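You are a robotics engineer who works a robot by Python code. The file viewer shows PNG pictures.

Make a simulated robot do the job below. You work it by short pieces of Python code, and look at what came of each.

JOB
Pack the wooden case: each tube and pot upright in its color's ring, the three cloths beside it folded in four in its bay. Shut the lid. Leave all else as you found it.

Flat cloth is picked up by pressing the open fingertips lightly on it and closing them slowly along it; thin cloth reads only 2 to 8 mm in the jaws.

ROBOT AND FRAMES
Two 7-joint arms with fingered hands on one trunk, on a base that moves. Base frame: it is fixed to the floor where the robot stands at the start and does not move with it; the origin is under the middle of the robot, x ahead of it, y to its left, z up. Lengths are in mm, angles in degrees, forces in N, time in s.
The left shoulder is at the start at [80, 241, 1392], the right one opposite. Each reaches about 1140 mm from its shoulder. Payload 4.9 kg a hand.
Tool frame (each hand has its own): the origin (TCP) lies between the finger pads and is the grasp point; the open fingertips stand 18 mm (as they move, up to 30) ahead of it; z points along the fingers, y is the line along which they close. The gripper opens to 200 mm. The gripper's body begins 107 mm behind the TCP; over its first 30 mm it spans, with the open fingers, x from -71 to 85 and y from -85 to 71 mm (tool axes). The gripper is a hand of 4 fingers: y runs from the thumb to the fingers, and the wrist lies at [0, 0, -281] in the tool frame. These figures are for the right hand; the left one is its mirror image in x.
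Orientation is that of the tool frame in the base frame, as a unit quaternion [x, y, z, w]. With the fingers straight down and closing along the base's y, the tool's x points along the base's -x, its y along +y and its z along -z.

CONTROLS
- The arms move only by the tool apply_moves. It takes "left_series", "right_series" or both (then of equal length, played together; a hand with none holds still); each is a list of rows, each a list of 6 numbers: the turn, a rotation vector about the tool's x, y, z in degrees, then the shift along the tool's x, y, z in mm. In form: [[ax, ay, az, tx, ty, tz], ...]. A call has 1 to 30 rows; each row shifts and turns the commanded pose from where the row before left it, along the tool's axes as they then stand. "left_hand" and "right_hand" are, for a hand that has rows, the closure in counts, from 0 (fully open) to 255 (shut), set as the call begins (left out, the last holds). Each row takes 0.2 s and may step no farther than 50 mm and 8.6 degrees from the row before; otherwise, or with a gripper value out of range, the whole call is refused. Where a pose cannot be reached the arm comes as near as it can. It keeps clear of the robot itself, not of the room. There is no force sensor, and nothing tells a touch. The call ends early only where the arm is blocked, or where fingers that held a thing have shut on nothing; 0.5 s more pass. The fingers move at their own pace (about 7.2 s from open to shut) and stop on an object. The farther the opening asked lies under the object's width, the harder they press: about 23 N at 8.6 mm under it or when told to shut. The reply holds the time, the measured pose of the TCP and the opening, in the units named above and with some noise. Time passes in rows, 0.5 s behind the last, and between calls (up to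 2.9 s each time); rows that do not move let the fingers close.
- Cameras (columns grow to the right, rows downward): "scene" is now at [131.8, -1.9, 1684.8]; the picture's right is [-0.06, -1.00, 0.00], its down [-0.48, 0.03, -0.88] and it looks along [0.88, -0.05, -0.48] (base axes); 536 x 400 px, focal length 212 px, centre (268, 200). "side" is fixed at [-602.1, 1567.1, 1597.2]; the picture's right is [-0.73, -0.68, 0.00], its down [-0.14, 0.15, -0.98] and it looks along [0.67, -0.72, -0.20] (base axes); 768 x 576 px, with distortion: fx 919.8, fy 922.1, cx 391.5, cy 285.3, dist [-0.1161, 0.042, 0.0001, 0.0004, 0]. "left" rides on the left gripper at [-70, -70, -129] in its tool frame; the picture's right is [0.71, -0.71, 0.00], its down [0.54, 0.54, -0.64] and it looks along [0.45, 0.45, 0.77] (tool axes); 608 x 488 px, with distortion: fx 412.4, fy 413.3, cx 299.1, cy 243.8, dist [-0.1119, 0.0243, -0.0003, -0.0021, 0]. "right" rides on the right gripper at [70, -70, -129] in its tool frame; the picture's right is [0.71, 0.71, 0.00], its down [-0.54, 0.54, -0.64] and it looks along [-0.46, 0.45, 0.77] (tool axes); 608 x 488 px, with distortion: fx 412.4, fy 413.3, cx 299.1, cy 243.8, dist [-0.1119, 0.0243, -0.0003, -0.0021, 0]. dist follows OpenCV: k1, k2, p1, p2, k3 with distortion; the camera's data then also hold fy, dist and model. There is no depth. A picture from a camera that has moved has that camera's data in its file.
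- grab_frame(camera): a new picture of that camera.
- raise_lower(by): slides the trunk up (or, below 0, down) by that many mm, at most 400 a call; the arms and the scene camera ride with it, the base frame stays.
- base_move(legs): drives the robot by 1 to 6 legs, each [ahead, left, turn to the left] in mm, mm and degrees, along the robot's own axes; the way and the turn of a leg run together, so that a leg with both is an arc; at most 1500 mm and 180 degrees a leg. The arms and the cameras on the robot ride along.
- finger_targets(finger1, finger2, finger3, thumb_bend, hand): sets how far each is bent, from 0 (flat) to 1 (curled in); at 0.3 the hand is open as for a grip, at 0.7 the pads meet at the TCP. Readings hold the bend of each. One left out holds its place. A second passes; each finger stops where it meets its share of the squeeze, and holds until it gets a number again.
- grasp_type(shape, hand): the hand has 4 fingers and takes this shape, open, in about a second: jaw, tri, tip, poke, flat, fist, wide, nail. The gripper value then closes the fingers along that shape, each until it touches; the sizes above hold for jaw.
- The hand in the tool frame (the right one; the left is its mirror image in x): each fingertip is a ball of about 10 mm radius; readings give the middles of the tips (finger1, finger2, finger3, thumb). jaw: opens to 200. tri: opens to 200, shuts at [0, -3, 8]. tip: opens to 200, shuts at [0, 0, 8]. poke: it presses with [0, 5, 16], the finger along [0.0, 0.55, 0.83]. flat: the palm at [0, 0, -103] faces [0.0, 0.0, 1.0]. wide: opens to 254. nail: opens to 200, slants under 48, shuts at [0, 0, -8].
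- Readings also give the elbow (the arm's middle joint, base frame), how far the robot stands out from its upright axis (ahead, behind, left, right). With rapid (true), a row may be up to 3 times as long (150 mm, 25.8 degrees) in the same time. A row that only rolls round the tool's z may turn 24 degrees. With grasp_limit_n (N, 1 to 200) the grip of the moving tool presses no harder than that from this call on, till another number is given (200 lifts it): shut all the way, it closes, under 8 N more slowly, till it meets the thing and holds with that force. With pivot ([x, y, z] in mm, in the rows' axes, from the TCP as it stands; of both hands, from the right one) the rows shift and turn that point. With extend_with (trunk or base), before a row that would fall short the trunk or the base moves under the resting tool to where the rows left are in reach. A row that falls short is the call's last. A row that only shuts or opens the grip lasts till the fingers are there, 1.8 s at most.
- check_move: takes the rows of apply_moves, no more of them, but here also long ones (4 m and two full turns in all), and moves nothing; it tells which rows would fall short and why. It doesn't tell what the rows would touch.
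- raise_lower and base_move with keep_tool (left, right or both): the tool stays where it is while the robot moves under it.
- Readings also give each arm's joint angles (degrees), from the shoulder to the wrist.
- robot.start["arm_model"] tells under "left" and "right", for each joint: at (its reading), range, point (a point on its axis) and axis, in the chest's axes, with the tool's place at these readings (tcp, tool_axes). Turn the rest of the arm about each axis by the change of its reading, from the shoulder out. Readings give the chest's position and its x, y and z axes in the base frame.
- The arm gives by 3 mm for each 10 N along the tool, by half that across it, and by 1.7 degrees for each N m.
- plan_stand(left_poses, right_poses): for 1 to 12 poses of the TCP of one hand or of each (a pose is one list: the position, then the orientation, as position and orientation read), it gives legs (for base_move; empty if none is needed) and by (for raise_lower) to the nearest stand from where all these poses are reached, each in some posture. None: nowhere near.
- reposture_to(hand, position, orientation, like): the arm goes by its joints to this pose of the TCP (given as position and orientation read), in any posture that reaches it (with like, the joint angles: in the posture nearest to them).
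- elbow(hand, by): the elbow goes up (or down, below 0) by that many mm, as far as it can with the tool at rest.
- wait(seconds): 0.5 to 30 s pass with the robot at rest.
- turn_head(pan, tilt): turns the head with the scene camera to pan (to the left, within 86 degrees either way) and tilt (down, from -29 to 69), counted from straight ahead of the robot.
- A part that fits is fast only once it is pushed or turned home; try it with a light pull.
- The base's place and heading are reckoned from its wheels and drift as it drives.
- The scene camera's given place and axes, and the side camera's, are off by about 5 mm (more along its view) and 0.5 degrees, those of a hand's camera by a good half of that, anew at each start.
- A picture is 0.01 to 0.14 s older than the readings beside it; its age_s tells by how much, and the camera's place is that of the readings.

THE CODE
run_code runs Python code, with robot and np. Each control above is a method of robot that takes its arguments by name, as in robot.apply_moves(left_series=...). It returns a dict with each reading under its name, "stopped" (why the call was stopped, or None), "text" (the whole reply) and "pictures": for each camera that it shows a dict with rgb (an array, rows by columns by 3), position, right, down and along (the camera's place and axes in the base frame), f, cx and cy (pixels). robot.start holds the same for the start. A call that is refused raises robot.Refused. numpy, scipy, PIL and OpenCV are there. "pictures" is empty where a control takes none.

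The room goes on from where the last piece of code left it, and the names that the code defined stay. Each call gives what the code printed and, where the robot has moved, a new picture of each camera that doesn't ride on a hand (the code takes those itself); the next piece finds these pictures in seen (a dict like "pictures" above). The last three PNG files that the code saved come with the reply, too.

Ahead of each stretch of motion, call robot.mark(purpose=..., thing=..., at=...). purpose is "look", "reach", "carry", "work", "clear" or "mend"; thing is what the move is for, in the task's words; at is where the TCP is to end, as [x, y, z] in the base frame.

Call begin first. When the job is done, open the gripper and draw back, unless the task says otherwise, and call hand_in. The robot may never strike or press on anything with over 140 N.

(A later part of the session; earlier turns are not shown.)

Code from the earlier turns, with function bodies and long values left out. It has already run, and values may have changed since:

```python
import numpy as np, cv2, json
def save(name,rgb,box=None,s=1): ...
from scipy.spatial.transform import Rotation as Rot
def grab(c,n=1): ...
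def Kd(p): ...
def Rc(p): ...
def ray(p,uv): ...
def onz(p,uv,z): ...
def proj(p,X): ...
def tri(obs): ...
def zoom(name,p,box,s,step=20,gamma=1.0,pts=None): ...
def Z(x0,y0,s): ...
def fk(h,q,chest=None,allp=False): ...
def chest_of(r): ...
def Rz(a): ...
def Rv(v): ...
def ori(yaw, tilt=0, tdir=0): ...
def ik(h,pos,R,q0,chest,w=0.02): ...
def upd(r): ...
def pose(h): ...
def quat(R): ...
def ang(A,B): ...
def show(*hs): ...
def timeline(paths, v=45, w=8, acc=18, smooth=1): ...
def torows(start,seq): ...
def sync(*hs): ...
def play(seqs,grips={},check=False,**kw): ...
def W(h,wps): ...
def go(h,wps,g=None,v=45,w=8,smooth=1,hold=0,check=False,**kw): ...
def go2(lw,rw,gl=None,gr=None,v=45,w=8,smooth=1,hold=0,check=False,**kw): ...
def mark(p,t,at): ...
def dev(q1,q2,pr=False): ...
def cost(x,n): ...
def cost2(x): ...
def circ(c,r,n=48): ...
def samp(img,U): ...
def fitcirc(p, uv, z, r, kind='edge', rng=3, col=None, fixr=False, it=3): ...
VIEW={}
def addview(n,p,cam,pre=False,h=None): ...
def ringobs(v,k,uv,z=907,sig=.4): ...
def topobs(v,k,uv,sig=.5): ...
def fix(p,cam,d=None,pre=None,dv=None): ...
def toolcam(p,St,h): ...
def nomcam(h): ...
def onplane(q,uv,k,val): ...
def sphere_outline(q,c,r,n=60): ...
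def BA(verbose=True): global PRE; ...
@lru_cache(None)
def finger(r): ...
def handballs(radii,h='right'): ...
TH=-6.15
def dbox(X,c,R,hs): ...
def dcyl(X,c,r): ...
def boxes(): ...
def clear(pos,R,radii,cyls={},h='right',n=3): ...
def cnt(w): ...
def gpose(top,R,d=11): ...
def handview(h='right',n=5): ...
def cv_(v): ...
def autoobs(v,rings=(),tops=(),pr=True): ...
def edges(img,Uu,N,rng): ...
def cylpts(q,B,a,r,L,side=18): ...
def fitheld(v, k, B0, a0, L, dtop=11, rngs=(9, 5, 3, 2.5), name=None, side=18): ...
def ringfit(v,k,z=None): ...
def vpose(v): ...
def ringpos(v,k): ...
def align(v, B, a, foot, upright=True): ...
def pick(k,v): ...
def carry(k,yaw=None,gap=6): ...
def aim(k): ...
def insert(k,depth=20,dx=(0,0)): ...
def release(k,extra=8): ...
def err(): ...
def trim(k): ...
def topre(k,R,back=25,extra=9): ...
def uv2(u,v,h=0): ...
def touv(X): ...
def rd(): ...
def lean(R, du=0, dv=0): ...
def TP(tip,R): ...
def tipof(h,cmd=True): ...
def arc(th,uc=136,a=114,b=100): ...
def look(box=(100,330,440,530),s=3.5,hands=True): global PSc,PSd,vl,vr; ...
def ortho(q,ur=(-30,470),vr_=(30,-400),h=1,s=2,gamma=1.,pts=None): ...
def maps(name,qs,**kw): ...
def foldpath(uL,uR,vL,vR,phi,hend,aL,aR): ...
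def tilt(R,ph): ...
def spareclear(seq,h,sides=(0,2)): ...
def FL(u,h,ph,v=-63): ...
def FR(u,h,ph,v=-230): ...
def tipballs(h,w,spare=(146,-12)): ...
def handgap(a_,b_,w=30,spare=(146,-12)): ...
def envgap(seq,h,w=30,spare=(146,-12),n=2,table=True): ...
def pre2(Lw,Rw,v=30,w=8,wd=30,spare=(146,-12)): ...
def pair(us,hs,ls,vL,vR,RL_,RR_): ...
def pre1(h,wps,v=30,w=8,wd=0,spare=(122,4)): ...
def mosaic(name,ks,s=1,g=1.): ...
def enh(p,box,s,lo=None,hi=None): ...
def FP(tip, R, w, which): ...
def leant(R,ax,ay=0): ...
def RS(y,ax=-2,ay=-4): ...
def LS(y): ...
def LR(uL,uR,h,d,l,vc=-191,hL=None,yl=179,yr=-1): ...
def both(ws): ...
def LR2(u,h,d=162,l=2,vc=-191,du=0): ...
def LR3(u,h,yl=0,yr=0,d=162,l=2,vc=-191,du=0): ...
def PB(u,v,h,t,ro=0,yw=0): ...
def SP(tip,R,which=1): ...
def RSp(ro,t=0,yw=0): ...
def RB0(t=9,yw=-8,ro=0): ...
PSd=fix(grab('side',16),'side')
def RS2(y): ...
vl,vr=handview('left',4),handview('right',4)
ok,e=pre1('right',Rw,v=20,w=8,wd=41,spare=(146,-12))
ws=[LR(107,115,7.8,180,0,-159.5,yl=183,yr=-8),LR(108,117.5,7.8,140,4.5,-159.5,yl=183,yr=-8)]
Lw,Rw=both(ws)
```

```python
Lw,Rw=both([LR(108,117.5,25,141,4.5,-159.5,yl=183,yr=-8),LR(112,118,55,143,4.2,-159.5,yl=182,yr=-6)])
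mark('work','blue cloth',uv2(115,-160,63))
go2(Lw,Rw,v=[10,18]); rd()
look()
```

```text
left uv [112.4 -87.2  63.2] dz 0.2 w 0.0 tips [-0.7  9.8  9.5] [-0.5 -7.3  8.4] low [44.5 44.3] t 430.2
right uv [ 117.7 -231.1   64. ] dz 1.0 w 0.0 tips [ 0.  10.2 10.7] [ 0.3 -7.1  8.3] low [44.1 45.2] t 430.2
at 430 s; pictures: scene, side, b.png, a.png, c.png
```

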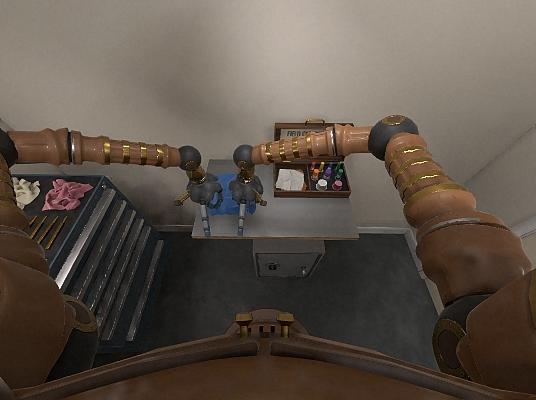

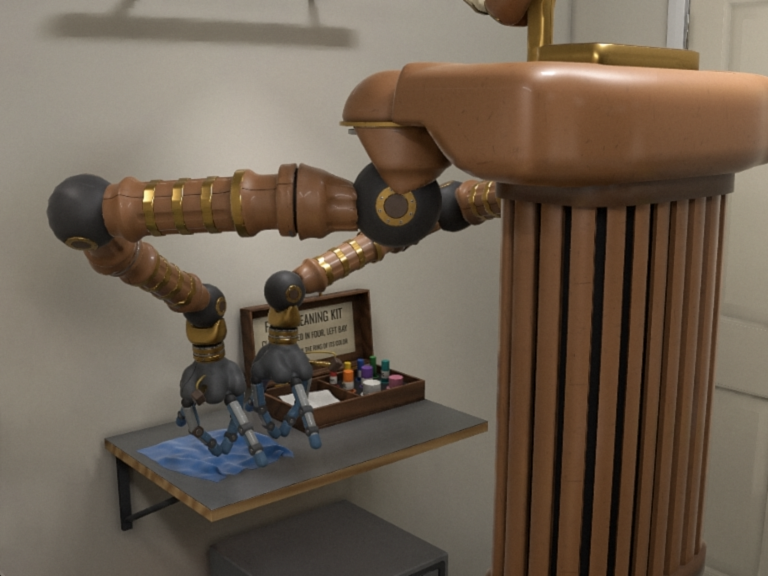

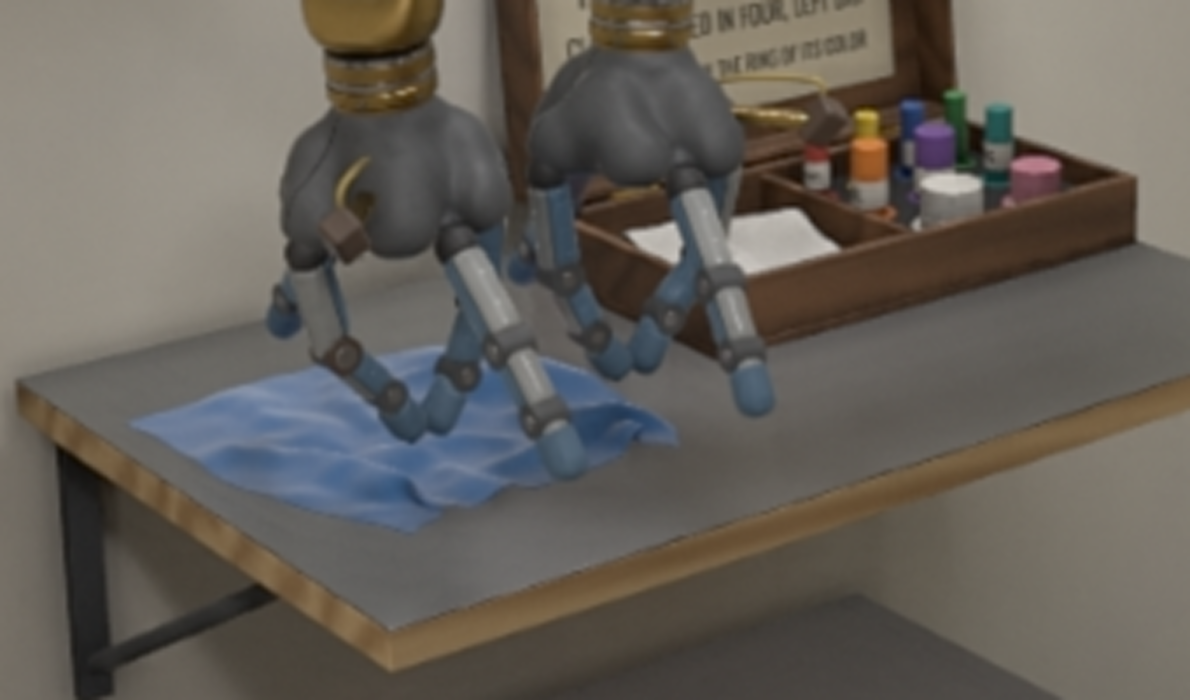

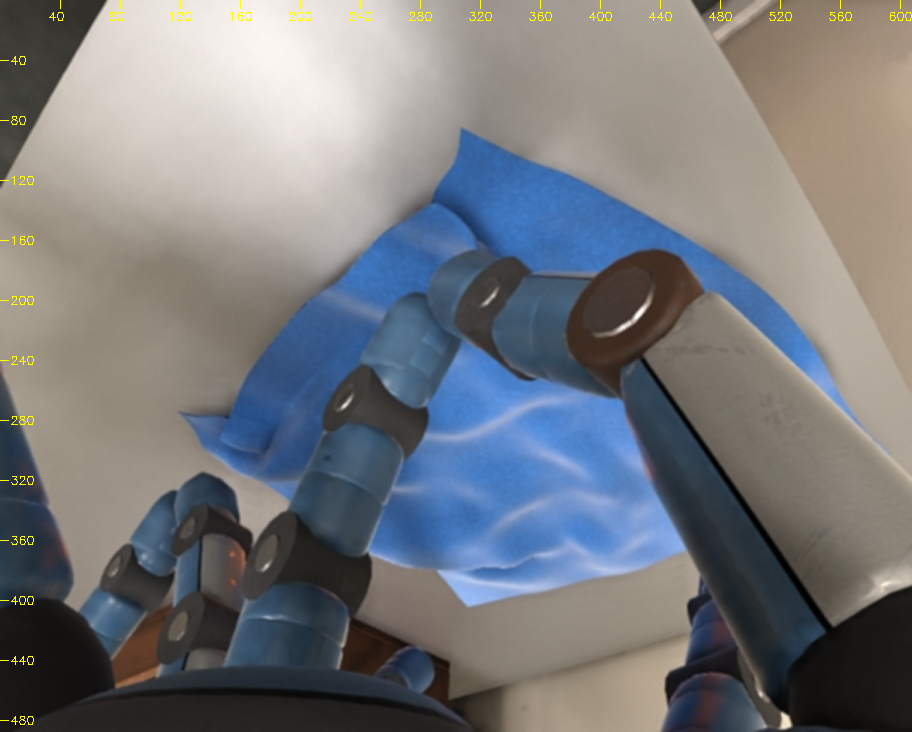

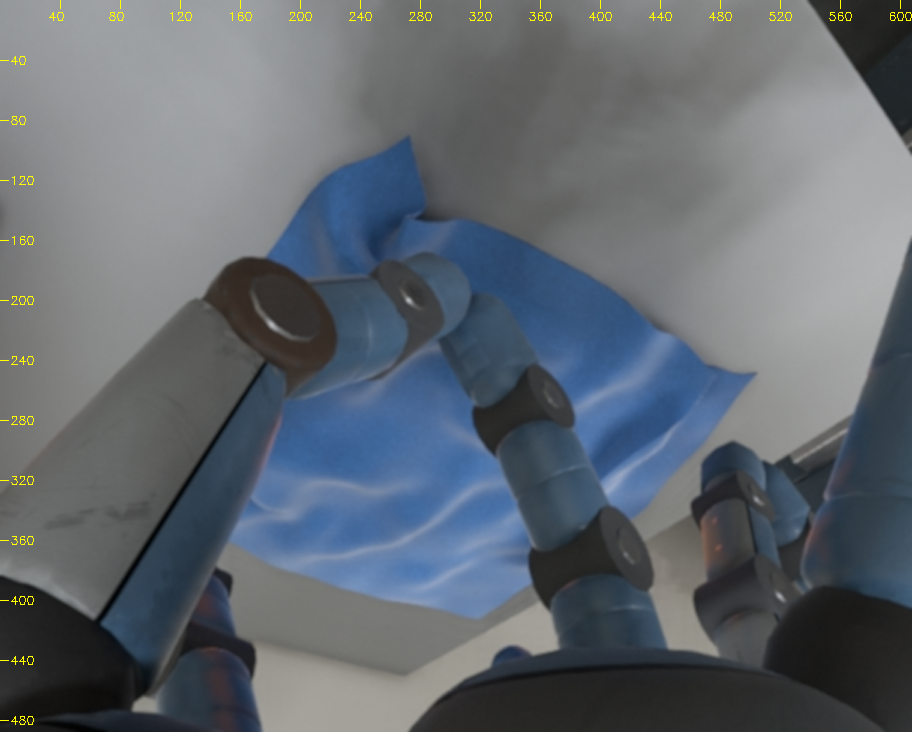

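```python
Lp=cv_(vl); Rp=cv_(vr)
maps('a.png',[Lp,Rp],ur=(60,400),vr_=(10,-320),h=2,s=2.2,gamma=.9)
for k,d in VIEW.items():
    s=d.get('S'); h=d['cam']
    if not s or h not in('left','right') or s['clock']<130: continue
    p=np.array(s[h+'_position']); R=Rot.from_quat(s[h+'_orientation']).as_matrix(); t=np.array(s[h+'_fingertips'])
    print(k,s['clock'],touv(p).round(1),'yaw',round(np.degrees(np.arctan2(-R[0,1],R[1,1]))-TH),'w',s[h+'_grip_width'],t[1],t[3])
```

```text
w 0.0 [-0.5 12.9  9.9] [ 0.9 -6.7 10. ]
left113 289.9 [110.8  89.2 158.2] yaw 179 w 27.3 [ 0.1 22.8  8. ] [  0.2 -22.8   7.3]
right114 289.9 [ 337.4 -435.5   75.2] yaw -89 w 27.3 [ 0.3 23.1  7.1] [  0.9 -22.6   7.4]
left115 289.9 [110.8  89.2 158.2] yaw 179 w 27.3 [ 0.1 22.8  8. ] [  0.2 -22.8   7.3]
left116 294.2 [110.8  89.2 158.2] yaw 179 w 27.3 [ 0.1 22.8  8. ] [  0.2 -22.8   7.3]
right117 294.2 [ 272.9 -282.7   50.5] yaw 30 w 27.3 [ 0.3 23.1  7.1] [  0.9 -22.6   7.4]
left118 297.8 [110.7  89.1 158.3] yaw 180 w 27.3 [ 0.1 22.8  8. ] [  0.2 -22.8   7.3]
right119 297.8 [ 162.  -281.5   18.2] yaw 10 w 27.3 [ 0.3 23.1  7.1] [  0.3 -24.    7.7]
left120 301.7 [ 216.5 -152.3   46.1] yaw -90 w 27.3 [ 0.1 22.8  8. ] [  0.2 -22.8   7.3]
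right121 301.7 [  98.5 -364.3   67.8] yaw 0 w 41.0 [ 0.6 30.5  8. ] [  0.6 -31.2   8.1]
left122 301.7 [ 216.5 -152.3   46.1] yaw -90 w 27.3 [ 0.1 22.8  8. ] [  0.2 -22.8   7.3]
left123 303.4 [ 252.7 -165.9   17. ] yaw -90 w 27.3 [ 0.2 22.1  7.1] [  0.2 -22.8   7.3]
left124 306.1 [137.3 -45.6  17. ] yaw -142 w 27.8 [ 0.4 21.5  8.6] [  0.2 -22.8   7.3]
right125 306.1 [  98.5 -364.3   68.1] yaw 0 w 41.0 [ 0.6 30.5  8. ] [  0.6 -31.2   8.1]
left126 306.1 [137.3 -45.6  17. ] yaw -142 w 27.8 [ 0.4 21.5  8.6] [  0.2 -22.8   7.3]
right127 306.1 [  98.5 -364.3   68.1] yaw 0 w 41.0 [ 0.6 30.5  8. ] [  0.6 -31.2   8.1]
left128 308.2 [134.7 -99.2  16.9] yaw 179 w 42.4 [ 0.2 29.9  7.4] [  0.  -30.3   8. ]
right129 308.2 [ 128.6 -282.1   17.8] yaw -1 w 41.6 [ 0.6 30.5  8. ] [ -0.4 -29.    7.7]
left130 310.7 [ 134.1 -118.4   20.4] yaw 179 w 0.0 [ 0.4  8.9 11.8] [ 0.1 -8.1 11. ]
right131 310.7 [ 130.3 -262.8   18.9] yaw -1 w 0.0 [ 0.1 11.1 10.3] [ 0.2 -7.6  9.1]
left132 312.6 [ 135.3 -118.3   66.5] yaw 179 w 0.0 [ 0.4  8.9 11.8] [ 0.1 -8.1 11. ]
right133 312.6 [ 135.  -262.8   67.3] yaw -1 w 0.0 [ 0.1 11.1 10.3] [ 0.2 -7.6  9.1]
left134 315.7 [  25.8 -108.9  279.3] yaw 180 w 0.0 [ 0.4  8.9 11.8] [ 0.1 -8.1 11. ]
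right135 315.7 [  25.6 -270.6  279.4] yaw -1 w 0.0 [ 0.1 11.1 10.3] [ 0.2 -7.6  9.1]
left136 315.7 [  25.8 -108.9  279.3] yaw 180 w 0.0 [ 0.4  8.9 11.8] [ 0.1 -8.1 11. ]
right137 315.7 [  25.6 -270.6  279.4] yaw -1 w 0.0 [ 0.1 11.1 10.3] [ 0.2 -7.6  9.1]
left138 328.3 [ 177.7 -109.1  124. ] yaw 180 w 0.0 [ 1.6  9.9 12. ] [ 0.1 -8.1 11. ]
right139 328.3 [ 178.9 -272.1  125.4] yaw 0 w 0.0 [-0.2 11.   9.2] [ 0.2 -7.6  9.1]
left140 337.1 [ -62.1 -108.3  173.8] yaw 180 w 0.0 [ 1.6  9.9 12. ] [-0.4 -7.  11. ]
right141 337.1 [ -61.8 -270.4  172.6] yaw -38 w 0.0 [ 1.4 11.   9.4] [ 0.2 -7.6  9.1]
left142 342.3 [ 224.2 -109.9   94.1] yaw 180 w 0.0 [ 1.6  9.9 12. ] [-0.4 -7.  11. ]
right143 342.3 [ 224.3 -271.2   96.6] yaw -38 w 0.0 [ 1.4 11.   9.4] [ 0.2 -7.6  9.1]
left144 349.0 [  65.5 -126.1   52.9] yaw 182 w 0.0 [ 1.6  9.9 12. ] [-0.4 -7.  11. ]
right145 349.0 [  73.9 -289.9   53.2] yaw 1 w 0.0 [ 1.  10.9  9.9] [ 0.2 -7.6  9.1]
left146 349.0 [  65.5 -126.1   52.9] yaw 182 w 0.0 [ 1.6  9.9 12. ] [-0.4 -7.  11. ]
right147 349.0 [  73.9 -289.9   53.2] yaw 1 w 0.0 [ 1.  10.9  9.9] [ 0.2 -7.6  9.1]
left148 350.8 [  51.5 -136.4   22.1] yaw 182 w 0.0 [ 1.6  9.9 12. ] [-0.4 -7.  11. ]
right149 350.8 [  60.3 -289.8   22.3] yaw 2 w 0.0 [ 1.  10.9  9.9] [ 0.2 -7.6  9.1]
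left150 353.0 [  51.1 -113.5   18.6] yaw 182 w 41.0 [ 0.2 29.9  8. ] [ -0.3 -29.4   8.1]
right151 353.0 [  60.9 -312.3   18.8] yaw 2 w 41.6 [ 0.  30.8  8.2] [  0.4 -30.7   7.9]
left152 355.5 [178.9  25.9  92.9] yaw 182 w 25.9 [ 0.2 22.1  8.4] [ -0.1 -23.1   9.6]
right153 355.5 [ 108.2 -198.    42.9] yaw 2 w 48.3 [-0.1 33.7  8.5] [  0.8 -33.3   8. ]
left154 362.7 [179.1  25.8  92.8] yaw 182 w 25.9 [ 0.2 22.1  8.4] [ -0.1 -23.1   9.6]
right155 362.7 [ 107.2 -205.2   76.6] yaw 3 w 0.0 [ 0.1 10.5  8.1] [-0.3 -9.3  8.1]
left156 366.5 [179.1  25.4  93. ] yaw 182 w 25.9 [ 0.2 22.1  8.4] [ -0.1 -23.1   9.6]
right157 366.5 [ 132.3 -441.   160.1] yaw -90 w 0.0 [1.5 9.7 7.4] [-0.3 -9.3  8.1]
right158 366.5 [ 132.3 -441.   160.1] yaw -90 w 0.0 [1.5 9.7 7.4] [-0.3 -9.3  8.1]
left159 366.5 [179.1  25.4  93. ] yaw 182 w 25.9 [ 0.2 22.1  8.4] [ -0.1 -23.1   9.6]
right160 370.9 [ 135.3 -204.5  165.7] yaw -1 w 0.0 [ 0.2 10.7  8.1] [-0.3 -9.3  8.1]
left161 370.9 [179.3  25.4  93. ] yaw 182 w 25.9 [ 0.2 22.1  8.4] [ -0.1 -23.1   9.6]
right162 370.9 [ 135.3 -204.5  165.7] yaw -1 w 0.0 [ 0.2 10.7  8.1] [-0.3 -9.3  8.1]
left163 370.9 [179.3  25.4  93. ] yaw 182 w 25.9 [ 0.2 22.1  8.4] [ -0.1 -23.1   9.6]
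left164 377.4 [179.2  25.6  93. ] yaw 182 w 25.9 [ 0.2 22.1  8.4] [ -0.1 -23.1   9.6]
right165 377.4 [ 296.2 -436.5   85. ] yaw -88 w 0.0 [ 1.1 10.7  8.2] [-0.3 -9.3  8.1]
right166 377.4 [ 296.2 -436.5   85. ] yaw -88 w 0.0 [ 1.1 10.7  8.2] [-0.3 -9.3  8.1]
left167 380.9 [179.2  25.6  92.7] yaw 182 w 25.9 [ 0.2 22.1  8.4] [ -0.1 -23.1   9.6]
right168 380.9 [ 119.8 -436.9  186.9] yaw -91 w 0.0 [ 1.1 10.7  8.2] [-0.3 -9.3  8.1]
right169 380.9 [ 119.8 -436.9  186.9] yaw -91 w 0.0 [ 1.1 10.7  8.2] [-0.3 -9.3  8.1]
left170 386.4 [179.2  25.7  92.8] yaw 182 w 25.9 [ 0.2 22.1  8.4] [ -0.1 -23.1   9.6]
right171 386.4 [ 293.1 -439.7   85.4] yaw -93 w 0.0 [ 1.1 10.7  8.2] [-0.3 -9.3  8.1]
left172 387.8 [179.3  26.   92.8] yaw 182 w 25.9 [ 0.2 22.1  8.4] [ -0.1 -23.1   9.6]
right173 387.8 [ 323.4 -445.3   78. ] yaw -91 w 0.0 [ 1.1 10.7  8.2] [-0.3 -9.3  8.1]
left174 389.1 [179.2  25.8  92.8] yaw 182 w 25.9 [ 0.2 22.1  8.4] [ -0.1 -23.1   9.6]
right175 389.1 [ 324.4 -443.8   76.9] yaw -91 w 27.8 [-0.8 22.9  8.2] [  0.6 -22.6   7.3]
right176 389.1 [ 324.4 -443.8   76.9] yaw -91 w 27.8 [-0.8 22.9  8.2] [  0.6 -22.6   7.3]
left177 393.0 [179.3  25.5  92.9] yaw 182 w 25.9 [ 0.2 22.1  8.4] [ -0.1 -23.1   9.6]
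right178 393.0 [ 242.2 -606.1   95.3] yaw -90 w 27.8 [-0.8 22.9  8.2] [  0.6 -22.6   7.3]
left179 394.9 [179.3  25.9  92.8] yaw 182 w 25.9 [ 0.2 22.1  8.4] [ -0.1 -23.1   9.6]
right180 394.9 [ 244.4 -545.7   92.4] yaw -90 w 27.8 [-0.8 22.9  8.2] [  0.6 -22.6   7.3]
right181 397.0 [ 231.4 -461.9  113.2] yaw -90 w 27.8 [-0.8 22.9  8.2] [  0.6 -22.6   7.3]
right182 401.6 [ 231.  -462.3  113.4] yaw -90 w 27.8 [-0.8 22.9  8.2] [  0.6 -22.6   7.3]
right183 405.6 [ 234.3 -447.3   29.5] yaw 5 w 28.1 [ 0.2 20.9  7. ] [  0.9 -21.7   6.7]
right184 407.6 [ 233.8 -436.9   28.7] yaw 5 w 45.6 [ 0.1 23.6  3.8] [  0.2 -26.1   4.7]
right185 410.3 [ 214.  -385.7  122.8] yaw 0 w 47.5 [ 0.5 33.7  7.9] [  0.4 -33.7   7.9]
left186 410.3 [179.3  25.4  93. ] yaw 182 w 25.9 [ 0.2 22.1  8.4] [ -0.1 -23.1   9.6]
right187 412.4 [ 185.  -204.9   69.8] yaw 0 w 41.9 [ 0.6 29.7  8.1] [  0.  -29.9   7.8]
right188 415.0 [ 252.9 -130.9   17.5] yaw 0 w 42.1 [ 0.2 28.3  7.3] [  0.  -29.9   7.8]
left189 418.3 [179.3  26.   92.8] yaw 182 w 25.9 [ 0.2 22.1  8.4] [ -0.1 -23.1   9.6]
right190 418.3 [ 160.3 -283.5   19. ] yaw -8 w 40.2 [ 0.5 29.1  7.9] [  0.  -29.9   7.8]
left191 420.8 [177.9 -69.7  17.5] yaw 185 w 40.2 [ 0.1 30.3  7.9] [ -0.4 -29.4   7.9]
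right192 420.8 [ 160.3 -283.7   18.9] yaw -8 w 40.5 [ 0.5 29.1  7.9] [  0.  -29.9   7.8]
left193 420.8 [177.9 -69.7  17.5] yaw 185 w 40.2 [ 0.1 30.3  7.9] [ -0.4 -29.4   7.9]
right194 420.8 [ 160.3 -283.7   18.9] yaw -8 w 40.5 [ 0.5 29.1  7.9] [  0.  -29.9   7.8]
left195 423.1 [108.2 -70.   17.3] yaw 183 w 40.5 [ 0.1 30.3  7.9] [ -0.4 -29.4   7.9]
right196 423.1 [ 135.7 -303.1   18.8] yaw 32 w 41.3 [ 0.5 30.4  8.1] [  0.  -29.9   7.8]
left197 423.1 [108.2 -70.   17.3] yaw 183 w 40.5 [ 0.1 30.3  7.9] [ -0.4 -29.4   7.9]
right198 423.1 [ 135.7 -303.1   18.8] yaw 32 w 41.3 [ 0.5 30.4  8.1] [  0.  -29.9   7.8]
left199 424.9 [108.1 -70.2  17.2] yaw 183 w 41.6 [ 0.1 30.3  7.9] [ -0.4 -29.4   7.9]
right200 424.9 [ 112.8 -249.8   25.2] yaw -6 w 41.3 [ 0.5 30.4  8.1] [  0.  -29.9   7.8]
left201 428.7 [108.5 -88.9  19. ] yaw 183 w 0.0 [ 0.2  6.  11.2] [ 0.2 -7.6  8.4]
right202 428.7 [ 118.  -229.7   20.1] yaw -8 w 0.0 [-0.3  6.1 11.2] [ 0.5 -7.1 10. ]
left203 430.2 [112.4 -87.2  63.2] yaw 182 w 0.0 [-0.7  9.8  9.5] [-0.5 -7.3  8.4]
right204 430.2 [ 117.7 -231.1   64. ] yaw -6 w 0.0 [ 0.  10.2 10.7] [ 0.3 -7.1  8.3]
at 430 s; pictures: a.png
```

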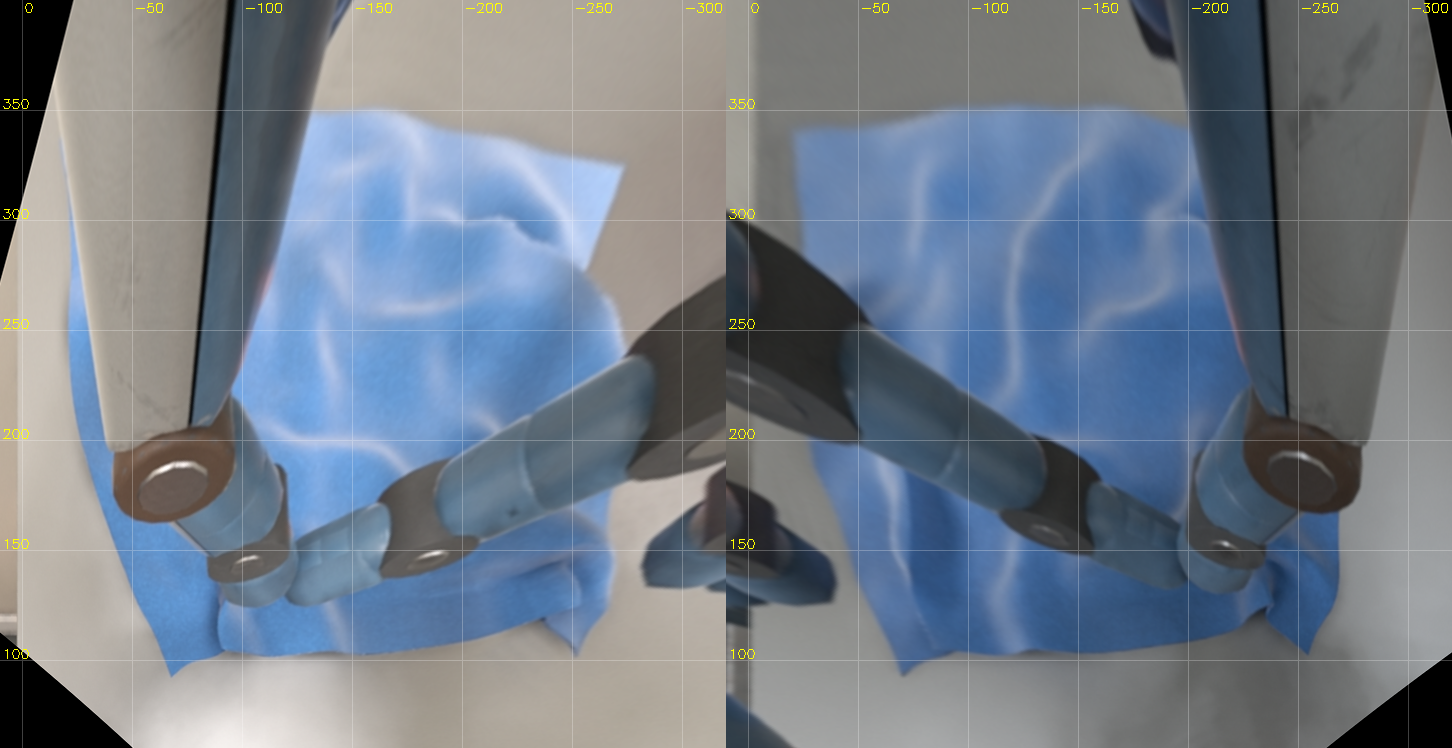

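```python
mosaic('a.png',['left128','right129','left130','right131','left132','right133'],1.1,1.2)
maps('b.png',[cv_('left128'),cv_('right129')],ur=(80,250),vr_=(-40,-340),h=1,s=2.5,gamma=1.5,pts=[(134.7+.5,-129),(134.2,-69),(128,-252),(129,-312)])
out=[]
for k,d in VIEW.items():
    s=d.get('S'); h=d['cam']
    if not s or h not in('left','right') or s['clock']<130 or s['clock']>290: continue
    p=np.array(s[h+'_position']); R=Rot.from_quat(s[h+'_orientation']).as_matrix(); t=np.array(s[h+'_fingertips'])
    if touv(p)[2]<75: print(k,s['clock'],touv(p).round(0),'yaw',round(np.degrees(np.arctan2(-R[0,1],R[1,1]))-TH),'w',s[h+'_grip_width'],t[1],t[3])
```

```text
left49 149.1 [249. -66.  31.] yaw 180 w 32.7 [-0.9 21.   6.2] [  0.1 -26.1   7.2]
right50 149.1 [ 249. -254.   30.] yaw 0 w 30.8 [-0.6 18.   4.6] [ -0.3 -22.7   6.2]
left51 151.8 [250. -66.  18.] yaw 180 w 30.2 [ 0.2 25.3  8.2] [ -0.5 -23.8   7.5]
right52 151.8 [ 249. -253.   18.] yaw 0 w 29.7 [ 0.6 24.3  7.6] [  0.  -24.2   7.7]
left53 153.7 [250. -78.  20.] yaw 180 w 0.0 [ 0.2 10.  11. ] [-0.4 -8.5  9.6]
right54 153.7 [ 250. -242.   20.] yaw 0 w 0.0 [ 0.7 11.3 10.2] [ 0.6 -6.5 10.4]
left57 160.8 [226. -45.  70.] yaw 180 w 0.0 [-0.3  9.9 12.7] [-0.4 -8.5  9.6]
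right58 160.8 [ 245. -214.   48.] yaw 0 w 42.9 [ 0.  30.9  7.7] [ -0.3 -29.6   8.4]
right59 166.9 [ 254. -178.   20.] yaw 0 w 0.0 [ 1.6 11.5 10.1] [-0.2 -6.8  8.7]
left60 172.1 [224. -62.  74.] yaw 180 w 0.0 [-0.3  9.9 12.7] [-0.4 -8.5  9.6]
right61 172.1 [ 226. -226.   74.] yaw 0 w 0.0 [ 1.5 13.5  9.7] [-0.2 -6.8  8.7]
left62 185.4 [222. -62.  75.] yaw 180 w 0.0 [-0.3  9.9 12.7] [ 0.3 -8.6 10.1]
right63 185.4 [ 224. -226.   74.] yaw 0 w 0.0 [ 1.5 13.5  9.7] [-0.1 -6.2  8.1]
left64 188.7 [ 50. -63.  58.] yaw 177 w 0.0 [-0.3  9.9 12.7] [ 0.3 -8.6 10.1]
left68 200.7 [ 39. -62.  32.] yaw 177 w 0.0 [-0.3  9.9 12.7] [ 0.3 -8.6 10.1]
right69 200.7 [  59. -231.   33.] yaw 3 w 0.0 [ 1.5 13.5  9.7] [-0.1 -6.2  8.1]
left70 207.4 [ 28. -61.  28.] yaw 176 w 0.0 [-0.3  9.9 12.7] [ 0.3 -8.6 10.1]
right71 207.4 [  40. -234.   27.] yaw 3 w 0.0 [ 1.5 13.5  9.7] [-0.1 -6.2  8.1]
left72 209.2 [ 27. -60.  29.] yaw 176 w 34.6 [ 0.3 26.6  8.4] [  0.  -27.1   7.7]
right73 209.2 [  41. -234.   26.] yaw 3 w 34.3 [ 0.4 27.4  8. ] [  0.1 -28.    7.5]
left76 215.9 [122. -45.  52.] yaw 78 w 34.6 [ 0.3 26.6  8.4] [  0.  -27.1   7.7]
right77 215.9 [ 117. -246.   55.] yaw 78 w 34.3 [ 0.4 27.4  8. ] [  0.1 -28.    7.5]
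left78 217.5 [115. -44.  18.] yaw 78 w 34.6 [ 0.3 26.6  8.4] [  0.2 -25.6   8. ]
right79 217.5 [ 119. -233.   19.] yaw 78 w 34.3 [ 0.4 27.4  8. ] [  0.1 -28.    7.5]
left80 220.8 [115. -43.  21.] yaw 78 w 0.0 [ 0.8  4.8 11.4] [-0.6 -7.8  7.6]
right81 220.8 [ 119. -232.   20.] yaw 78 w 0.0 [ 1.4 10.   9.1] [-0.3 -9.2 10.6]
right85 227.7 [ 145. -318.   37.] yaw 77 w 0.0 [ 1.4 10.   9.1] [-0.3 -9.2 10.6]
left86 230.0 [ 147. -143.   50.] yaw 74 w 41.9 [-0.2 31.3  7.4] [ -0.3 -31.    8.3]
right87 230.0 [ 145. -318.   39.] yaw 78 w 0.0 [ 1.4 10.   9.1] [-0.3 -9.2 10.6]
left88 235.8 [ 143. -144.   20.] yaw 74 w 0.0 [ 1.7  5.9 10.5] [ -0.3 -11.7  10.2]
left89 238.1 [ 135. -140.   63.] yaw 74 w 0.0 [ 1.7  5.9 10.5] [ -0.3 -11.7  10.2]
right90 238.1 [ 135. -318.   63.] yaw 78 w 0.0 [ 1.4 10.   9.1] [-0.3 -9.2 10.6]
left93 251.7 [ 52. -96.  33.] yaw 72 w 0.0 [ 1.7  5.9 10.5] [ -0.8 -12.4  10.9]
right94 251.7 [  51. -274.   33.] yaw 76 w 0.0 [ 1.4 10.   9.1] [-0.3 -9.2 10.6]
right96 260.4 [ 110. -188.   68.] yaw 0 w 48.6 [ 0.3 34.2  7.9] [  0.3 -34.1   8.1]
right97 266.1 [ 103. -186.   21.] yaw 4 w 0.0 [-0.4 13.   9.6] [ 0.9 -6.7 10. ]
at 430 s; pictures: a.png, b.png
```

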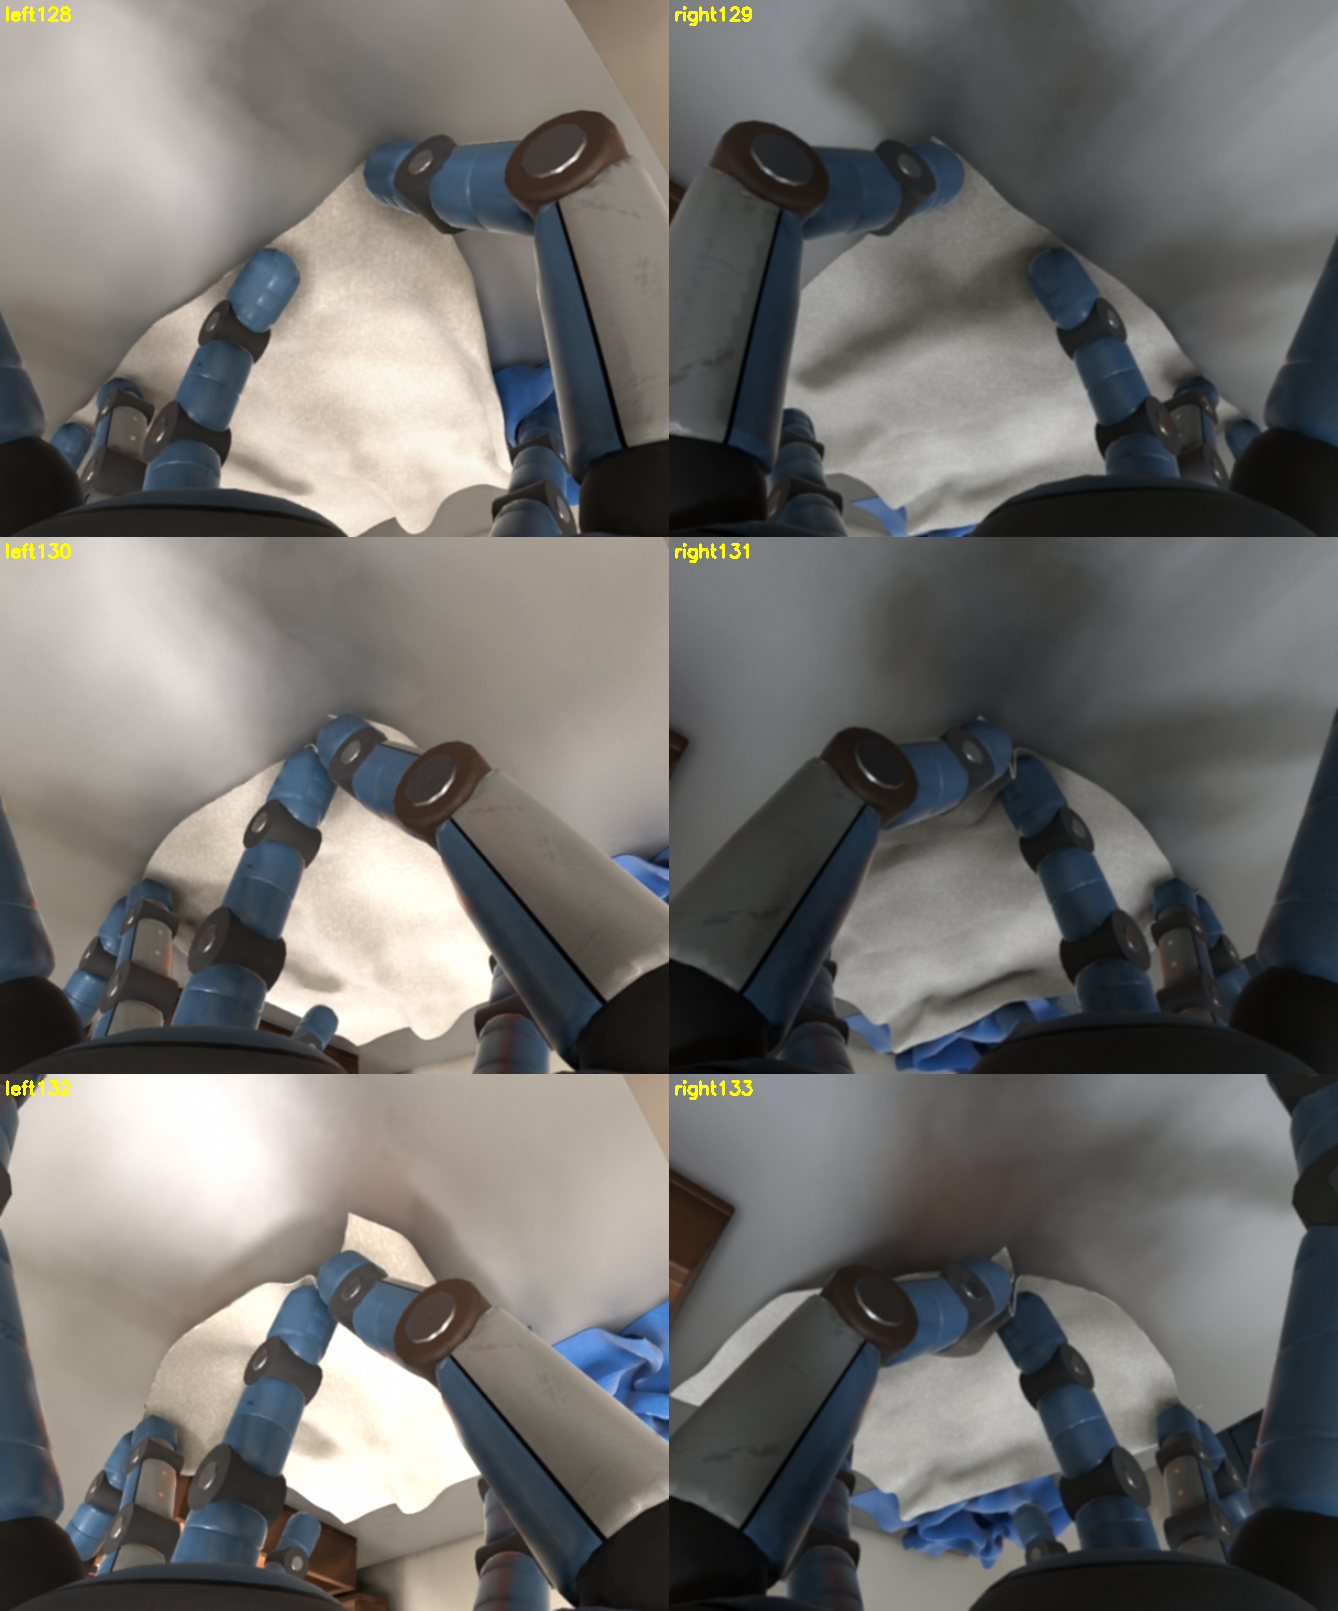

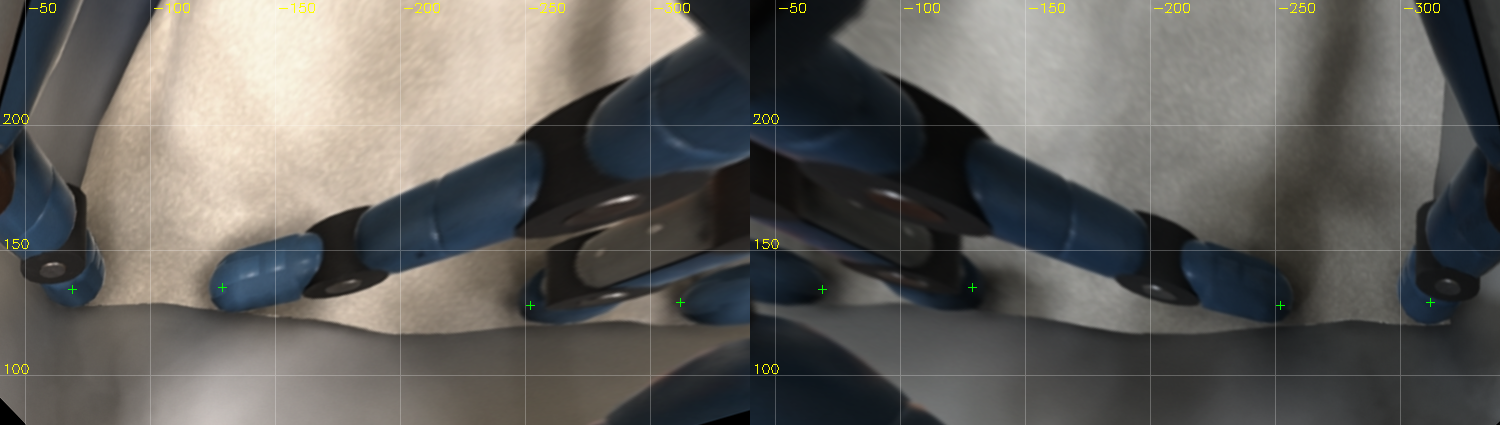

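```python
from PIL import Image
def crop(p,box,s,g=.9):
    zoom('t.png',p,box,s,20,g); return np.array(Image.open('t.png'))
Image.fromarray(np.hstack([crop(Lp,(250,70,410,230),4.5),crop(Rp,(390,180,550,340),4.5,.8)])).save('a.png')
Image.fromarray(np.hstack([crop(Lp,(90,200,250,360),4.5),crop(Rp,(170,70,330,230),4.5,.8)])).save('c.png')
zoom('b.png',PSd,(180,425,310,495),9,10,.8)
```

```text
at 430 s; pictures: t.png, c.png, b.png
```

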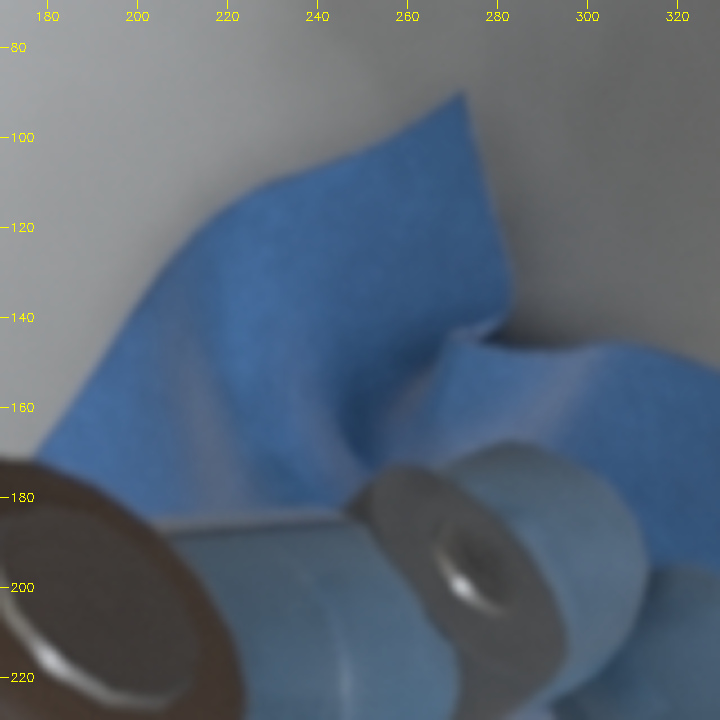

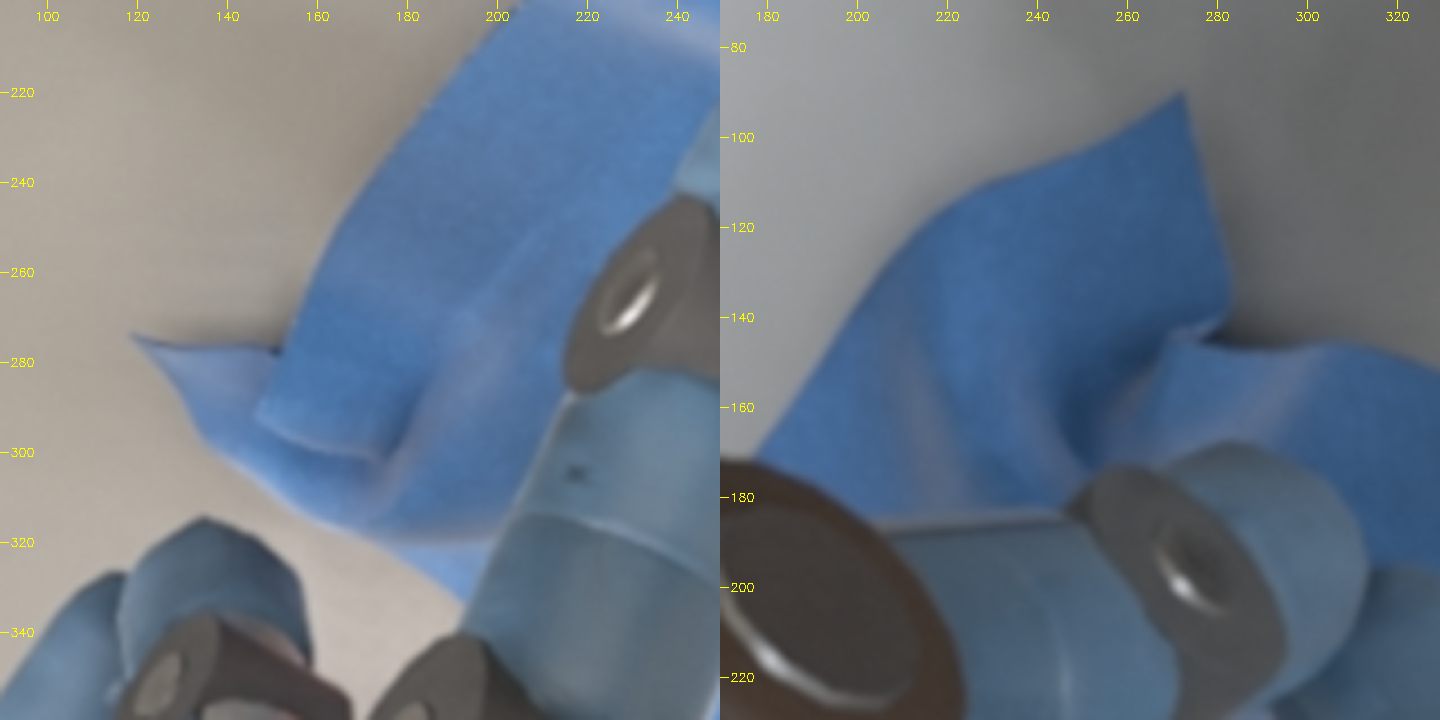

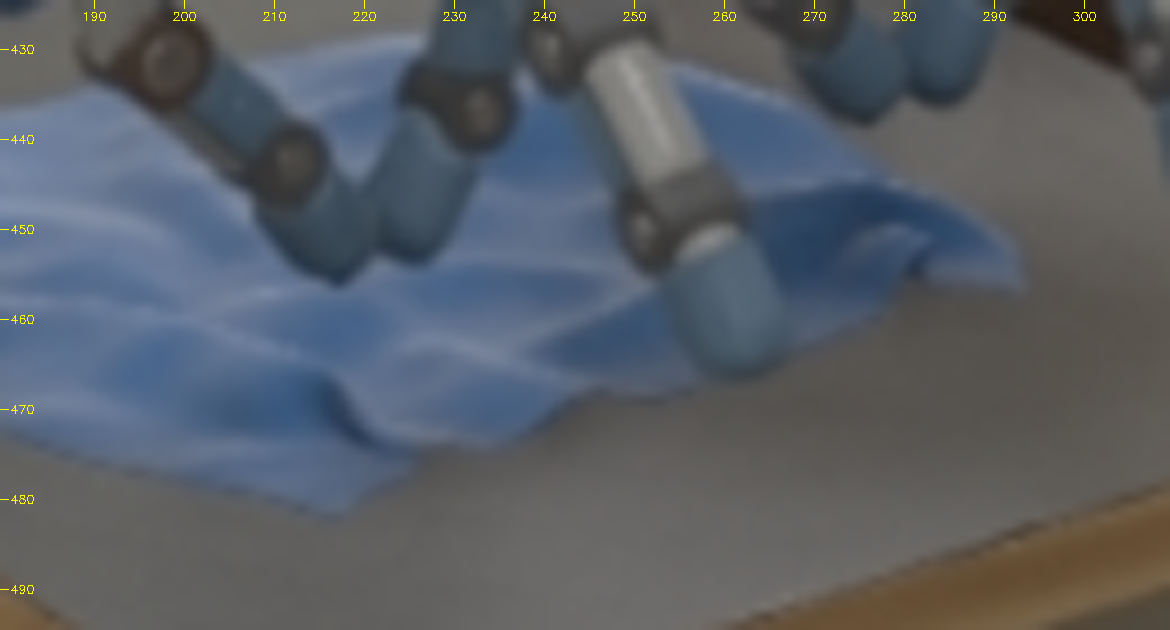

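```python
print('FL',touv(tri([(Lp,(307,85)),(Rp,(504,248))])[0]),'FR',touv(tri([(Lp,(118.5,273.5)),(Rp,(272.5,89.5))])[0]),'ridgeR',touv(tri([(Lp,(146,292)),(Rp,(270,145))])[0]))
def TT(pl,pr,h,l,w=41,yl=180,yr=0):
    return FP(uv2(*pl,h),lean(ori(TH+yl),0,l),w,-1),FP(uv2(*pr,h),lean(ori(TH+yr),0,-l),w,-1)
sync()
ws=[TT((109,-62),(118,-260),40,14),TT((109.3,-69.5),(118.5,-254.5),22,15),TT((109.3,-69.5),(118.5,-254.5),9.2,15)]
Lw,Rw=both(ws)
for w_ in ws: print(handgap([w_[0]],[w_[1]],41),touv(w_[0][0]),touv(w_[1][0]))
print(pre2(Lw,Rw,v=[6,8,6],w=3,wd=41))
ws2=[TT((112,-52),(117,-270),8.8,9),TT((114,-39),(115.5,-281),8.8,4)]
for w_ in ws2: print(handgap([w_[0]],[w_[1]],41))
```

```text
FL [ 93.1 -68.2   0.3] FR [ 102.4 -254.     0.2] ridgeR [ 121.5 -241.4   11.1]
9.5 [109.  -89.1  54.4] [ 118.  -232.9   54.4]
-0.1 [109.3 -96.4  36.9] [ 118.5 -227.6   36.9]
-0.1 [109.3 -96.4  24.1] [ 118.5 -227.6   24.1]
hands -6.1 L [('shelf', -0.6), ('wall', 192.8)] R [('shelf', -0.6), ('front', 84.1)]
10 ['every row is in reach']
False
15.5
27.5
at 430 s; pictures: scene, side
```

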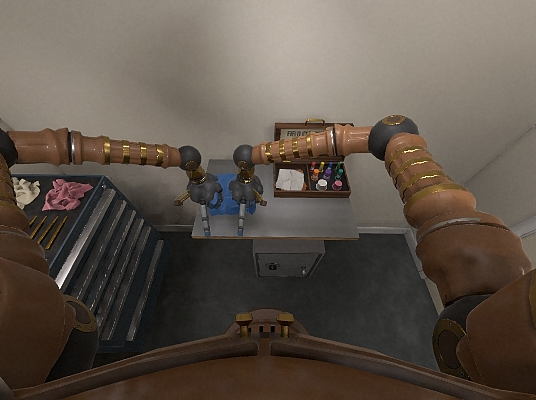

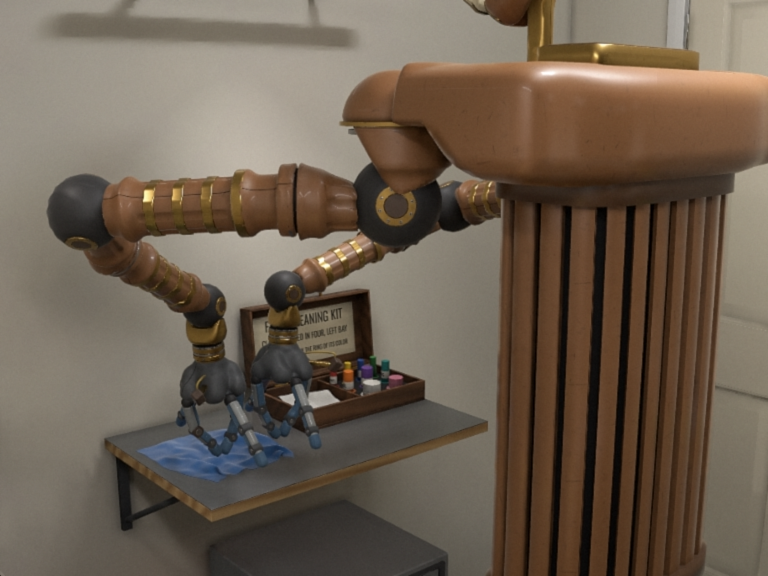

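```python
ws=[TT((109.3,-69.5),(118.5,-254.5),22,11,-2),TT((109.3,-69.5),(118.5,-254.5),9.4,11,-2)]
Lw,Rw=both(ws)
ok=pre2(Lw,Rw,v=[14,7],w=4,wd=4,spare=(122,4))
ws2=[TT((111.5,-54),(117,-268),9.0,8,20),TT((114,-39),(115.5,-281),9.0,5,41)]
print([handgap([w_[0]],[w_[1]],ww) for w_,ww in zip(ws2,(24,41))])
if ok:
    mark('mend','blue cloth',uv2(114,-160,17))
    go2(Lw,Rw,v=[14,7],w=4); rd()
    look()
```

```text
hands 28.2 L [('shelf', -0.9), ('wall', 216.9)] R [('shelf', -0.9), ('front', 83.3)]
6 ['every row is in reach']
[np.float64(43.0), np.float64(29.7)]
left uv [109.3 -76.2  19.2] dz 1.0 w 0.0 tips [ 0.2  6.1 11.5] [-0.5 -7.3  8.4] low [-1.  -0.4] t 432.2
right uv [ 118.9 -247.9   19.6] dz 1.4 w 0.0 tips [-0.3  6.4 11.2] [ 0.5 -6.1  9.2] low [-0.2 -0.6] t 432.2
at 432 s; pictures: scene, side, b.png, a.png, c.png
```

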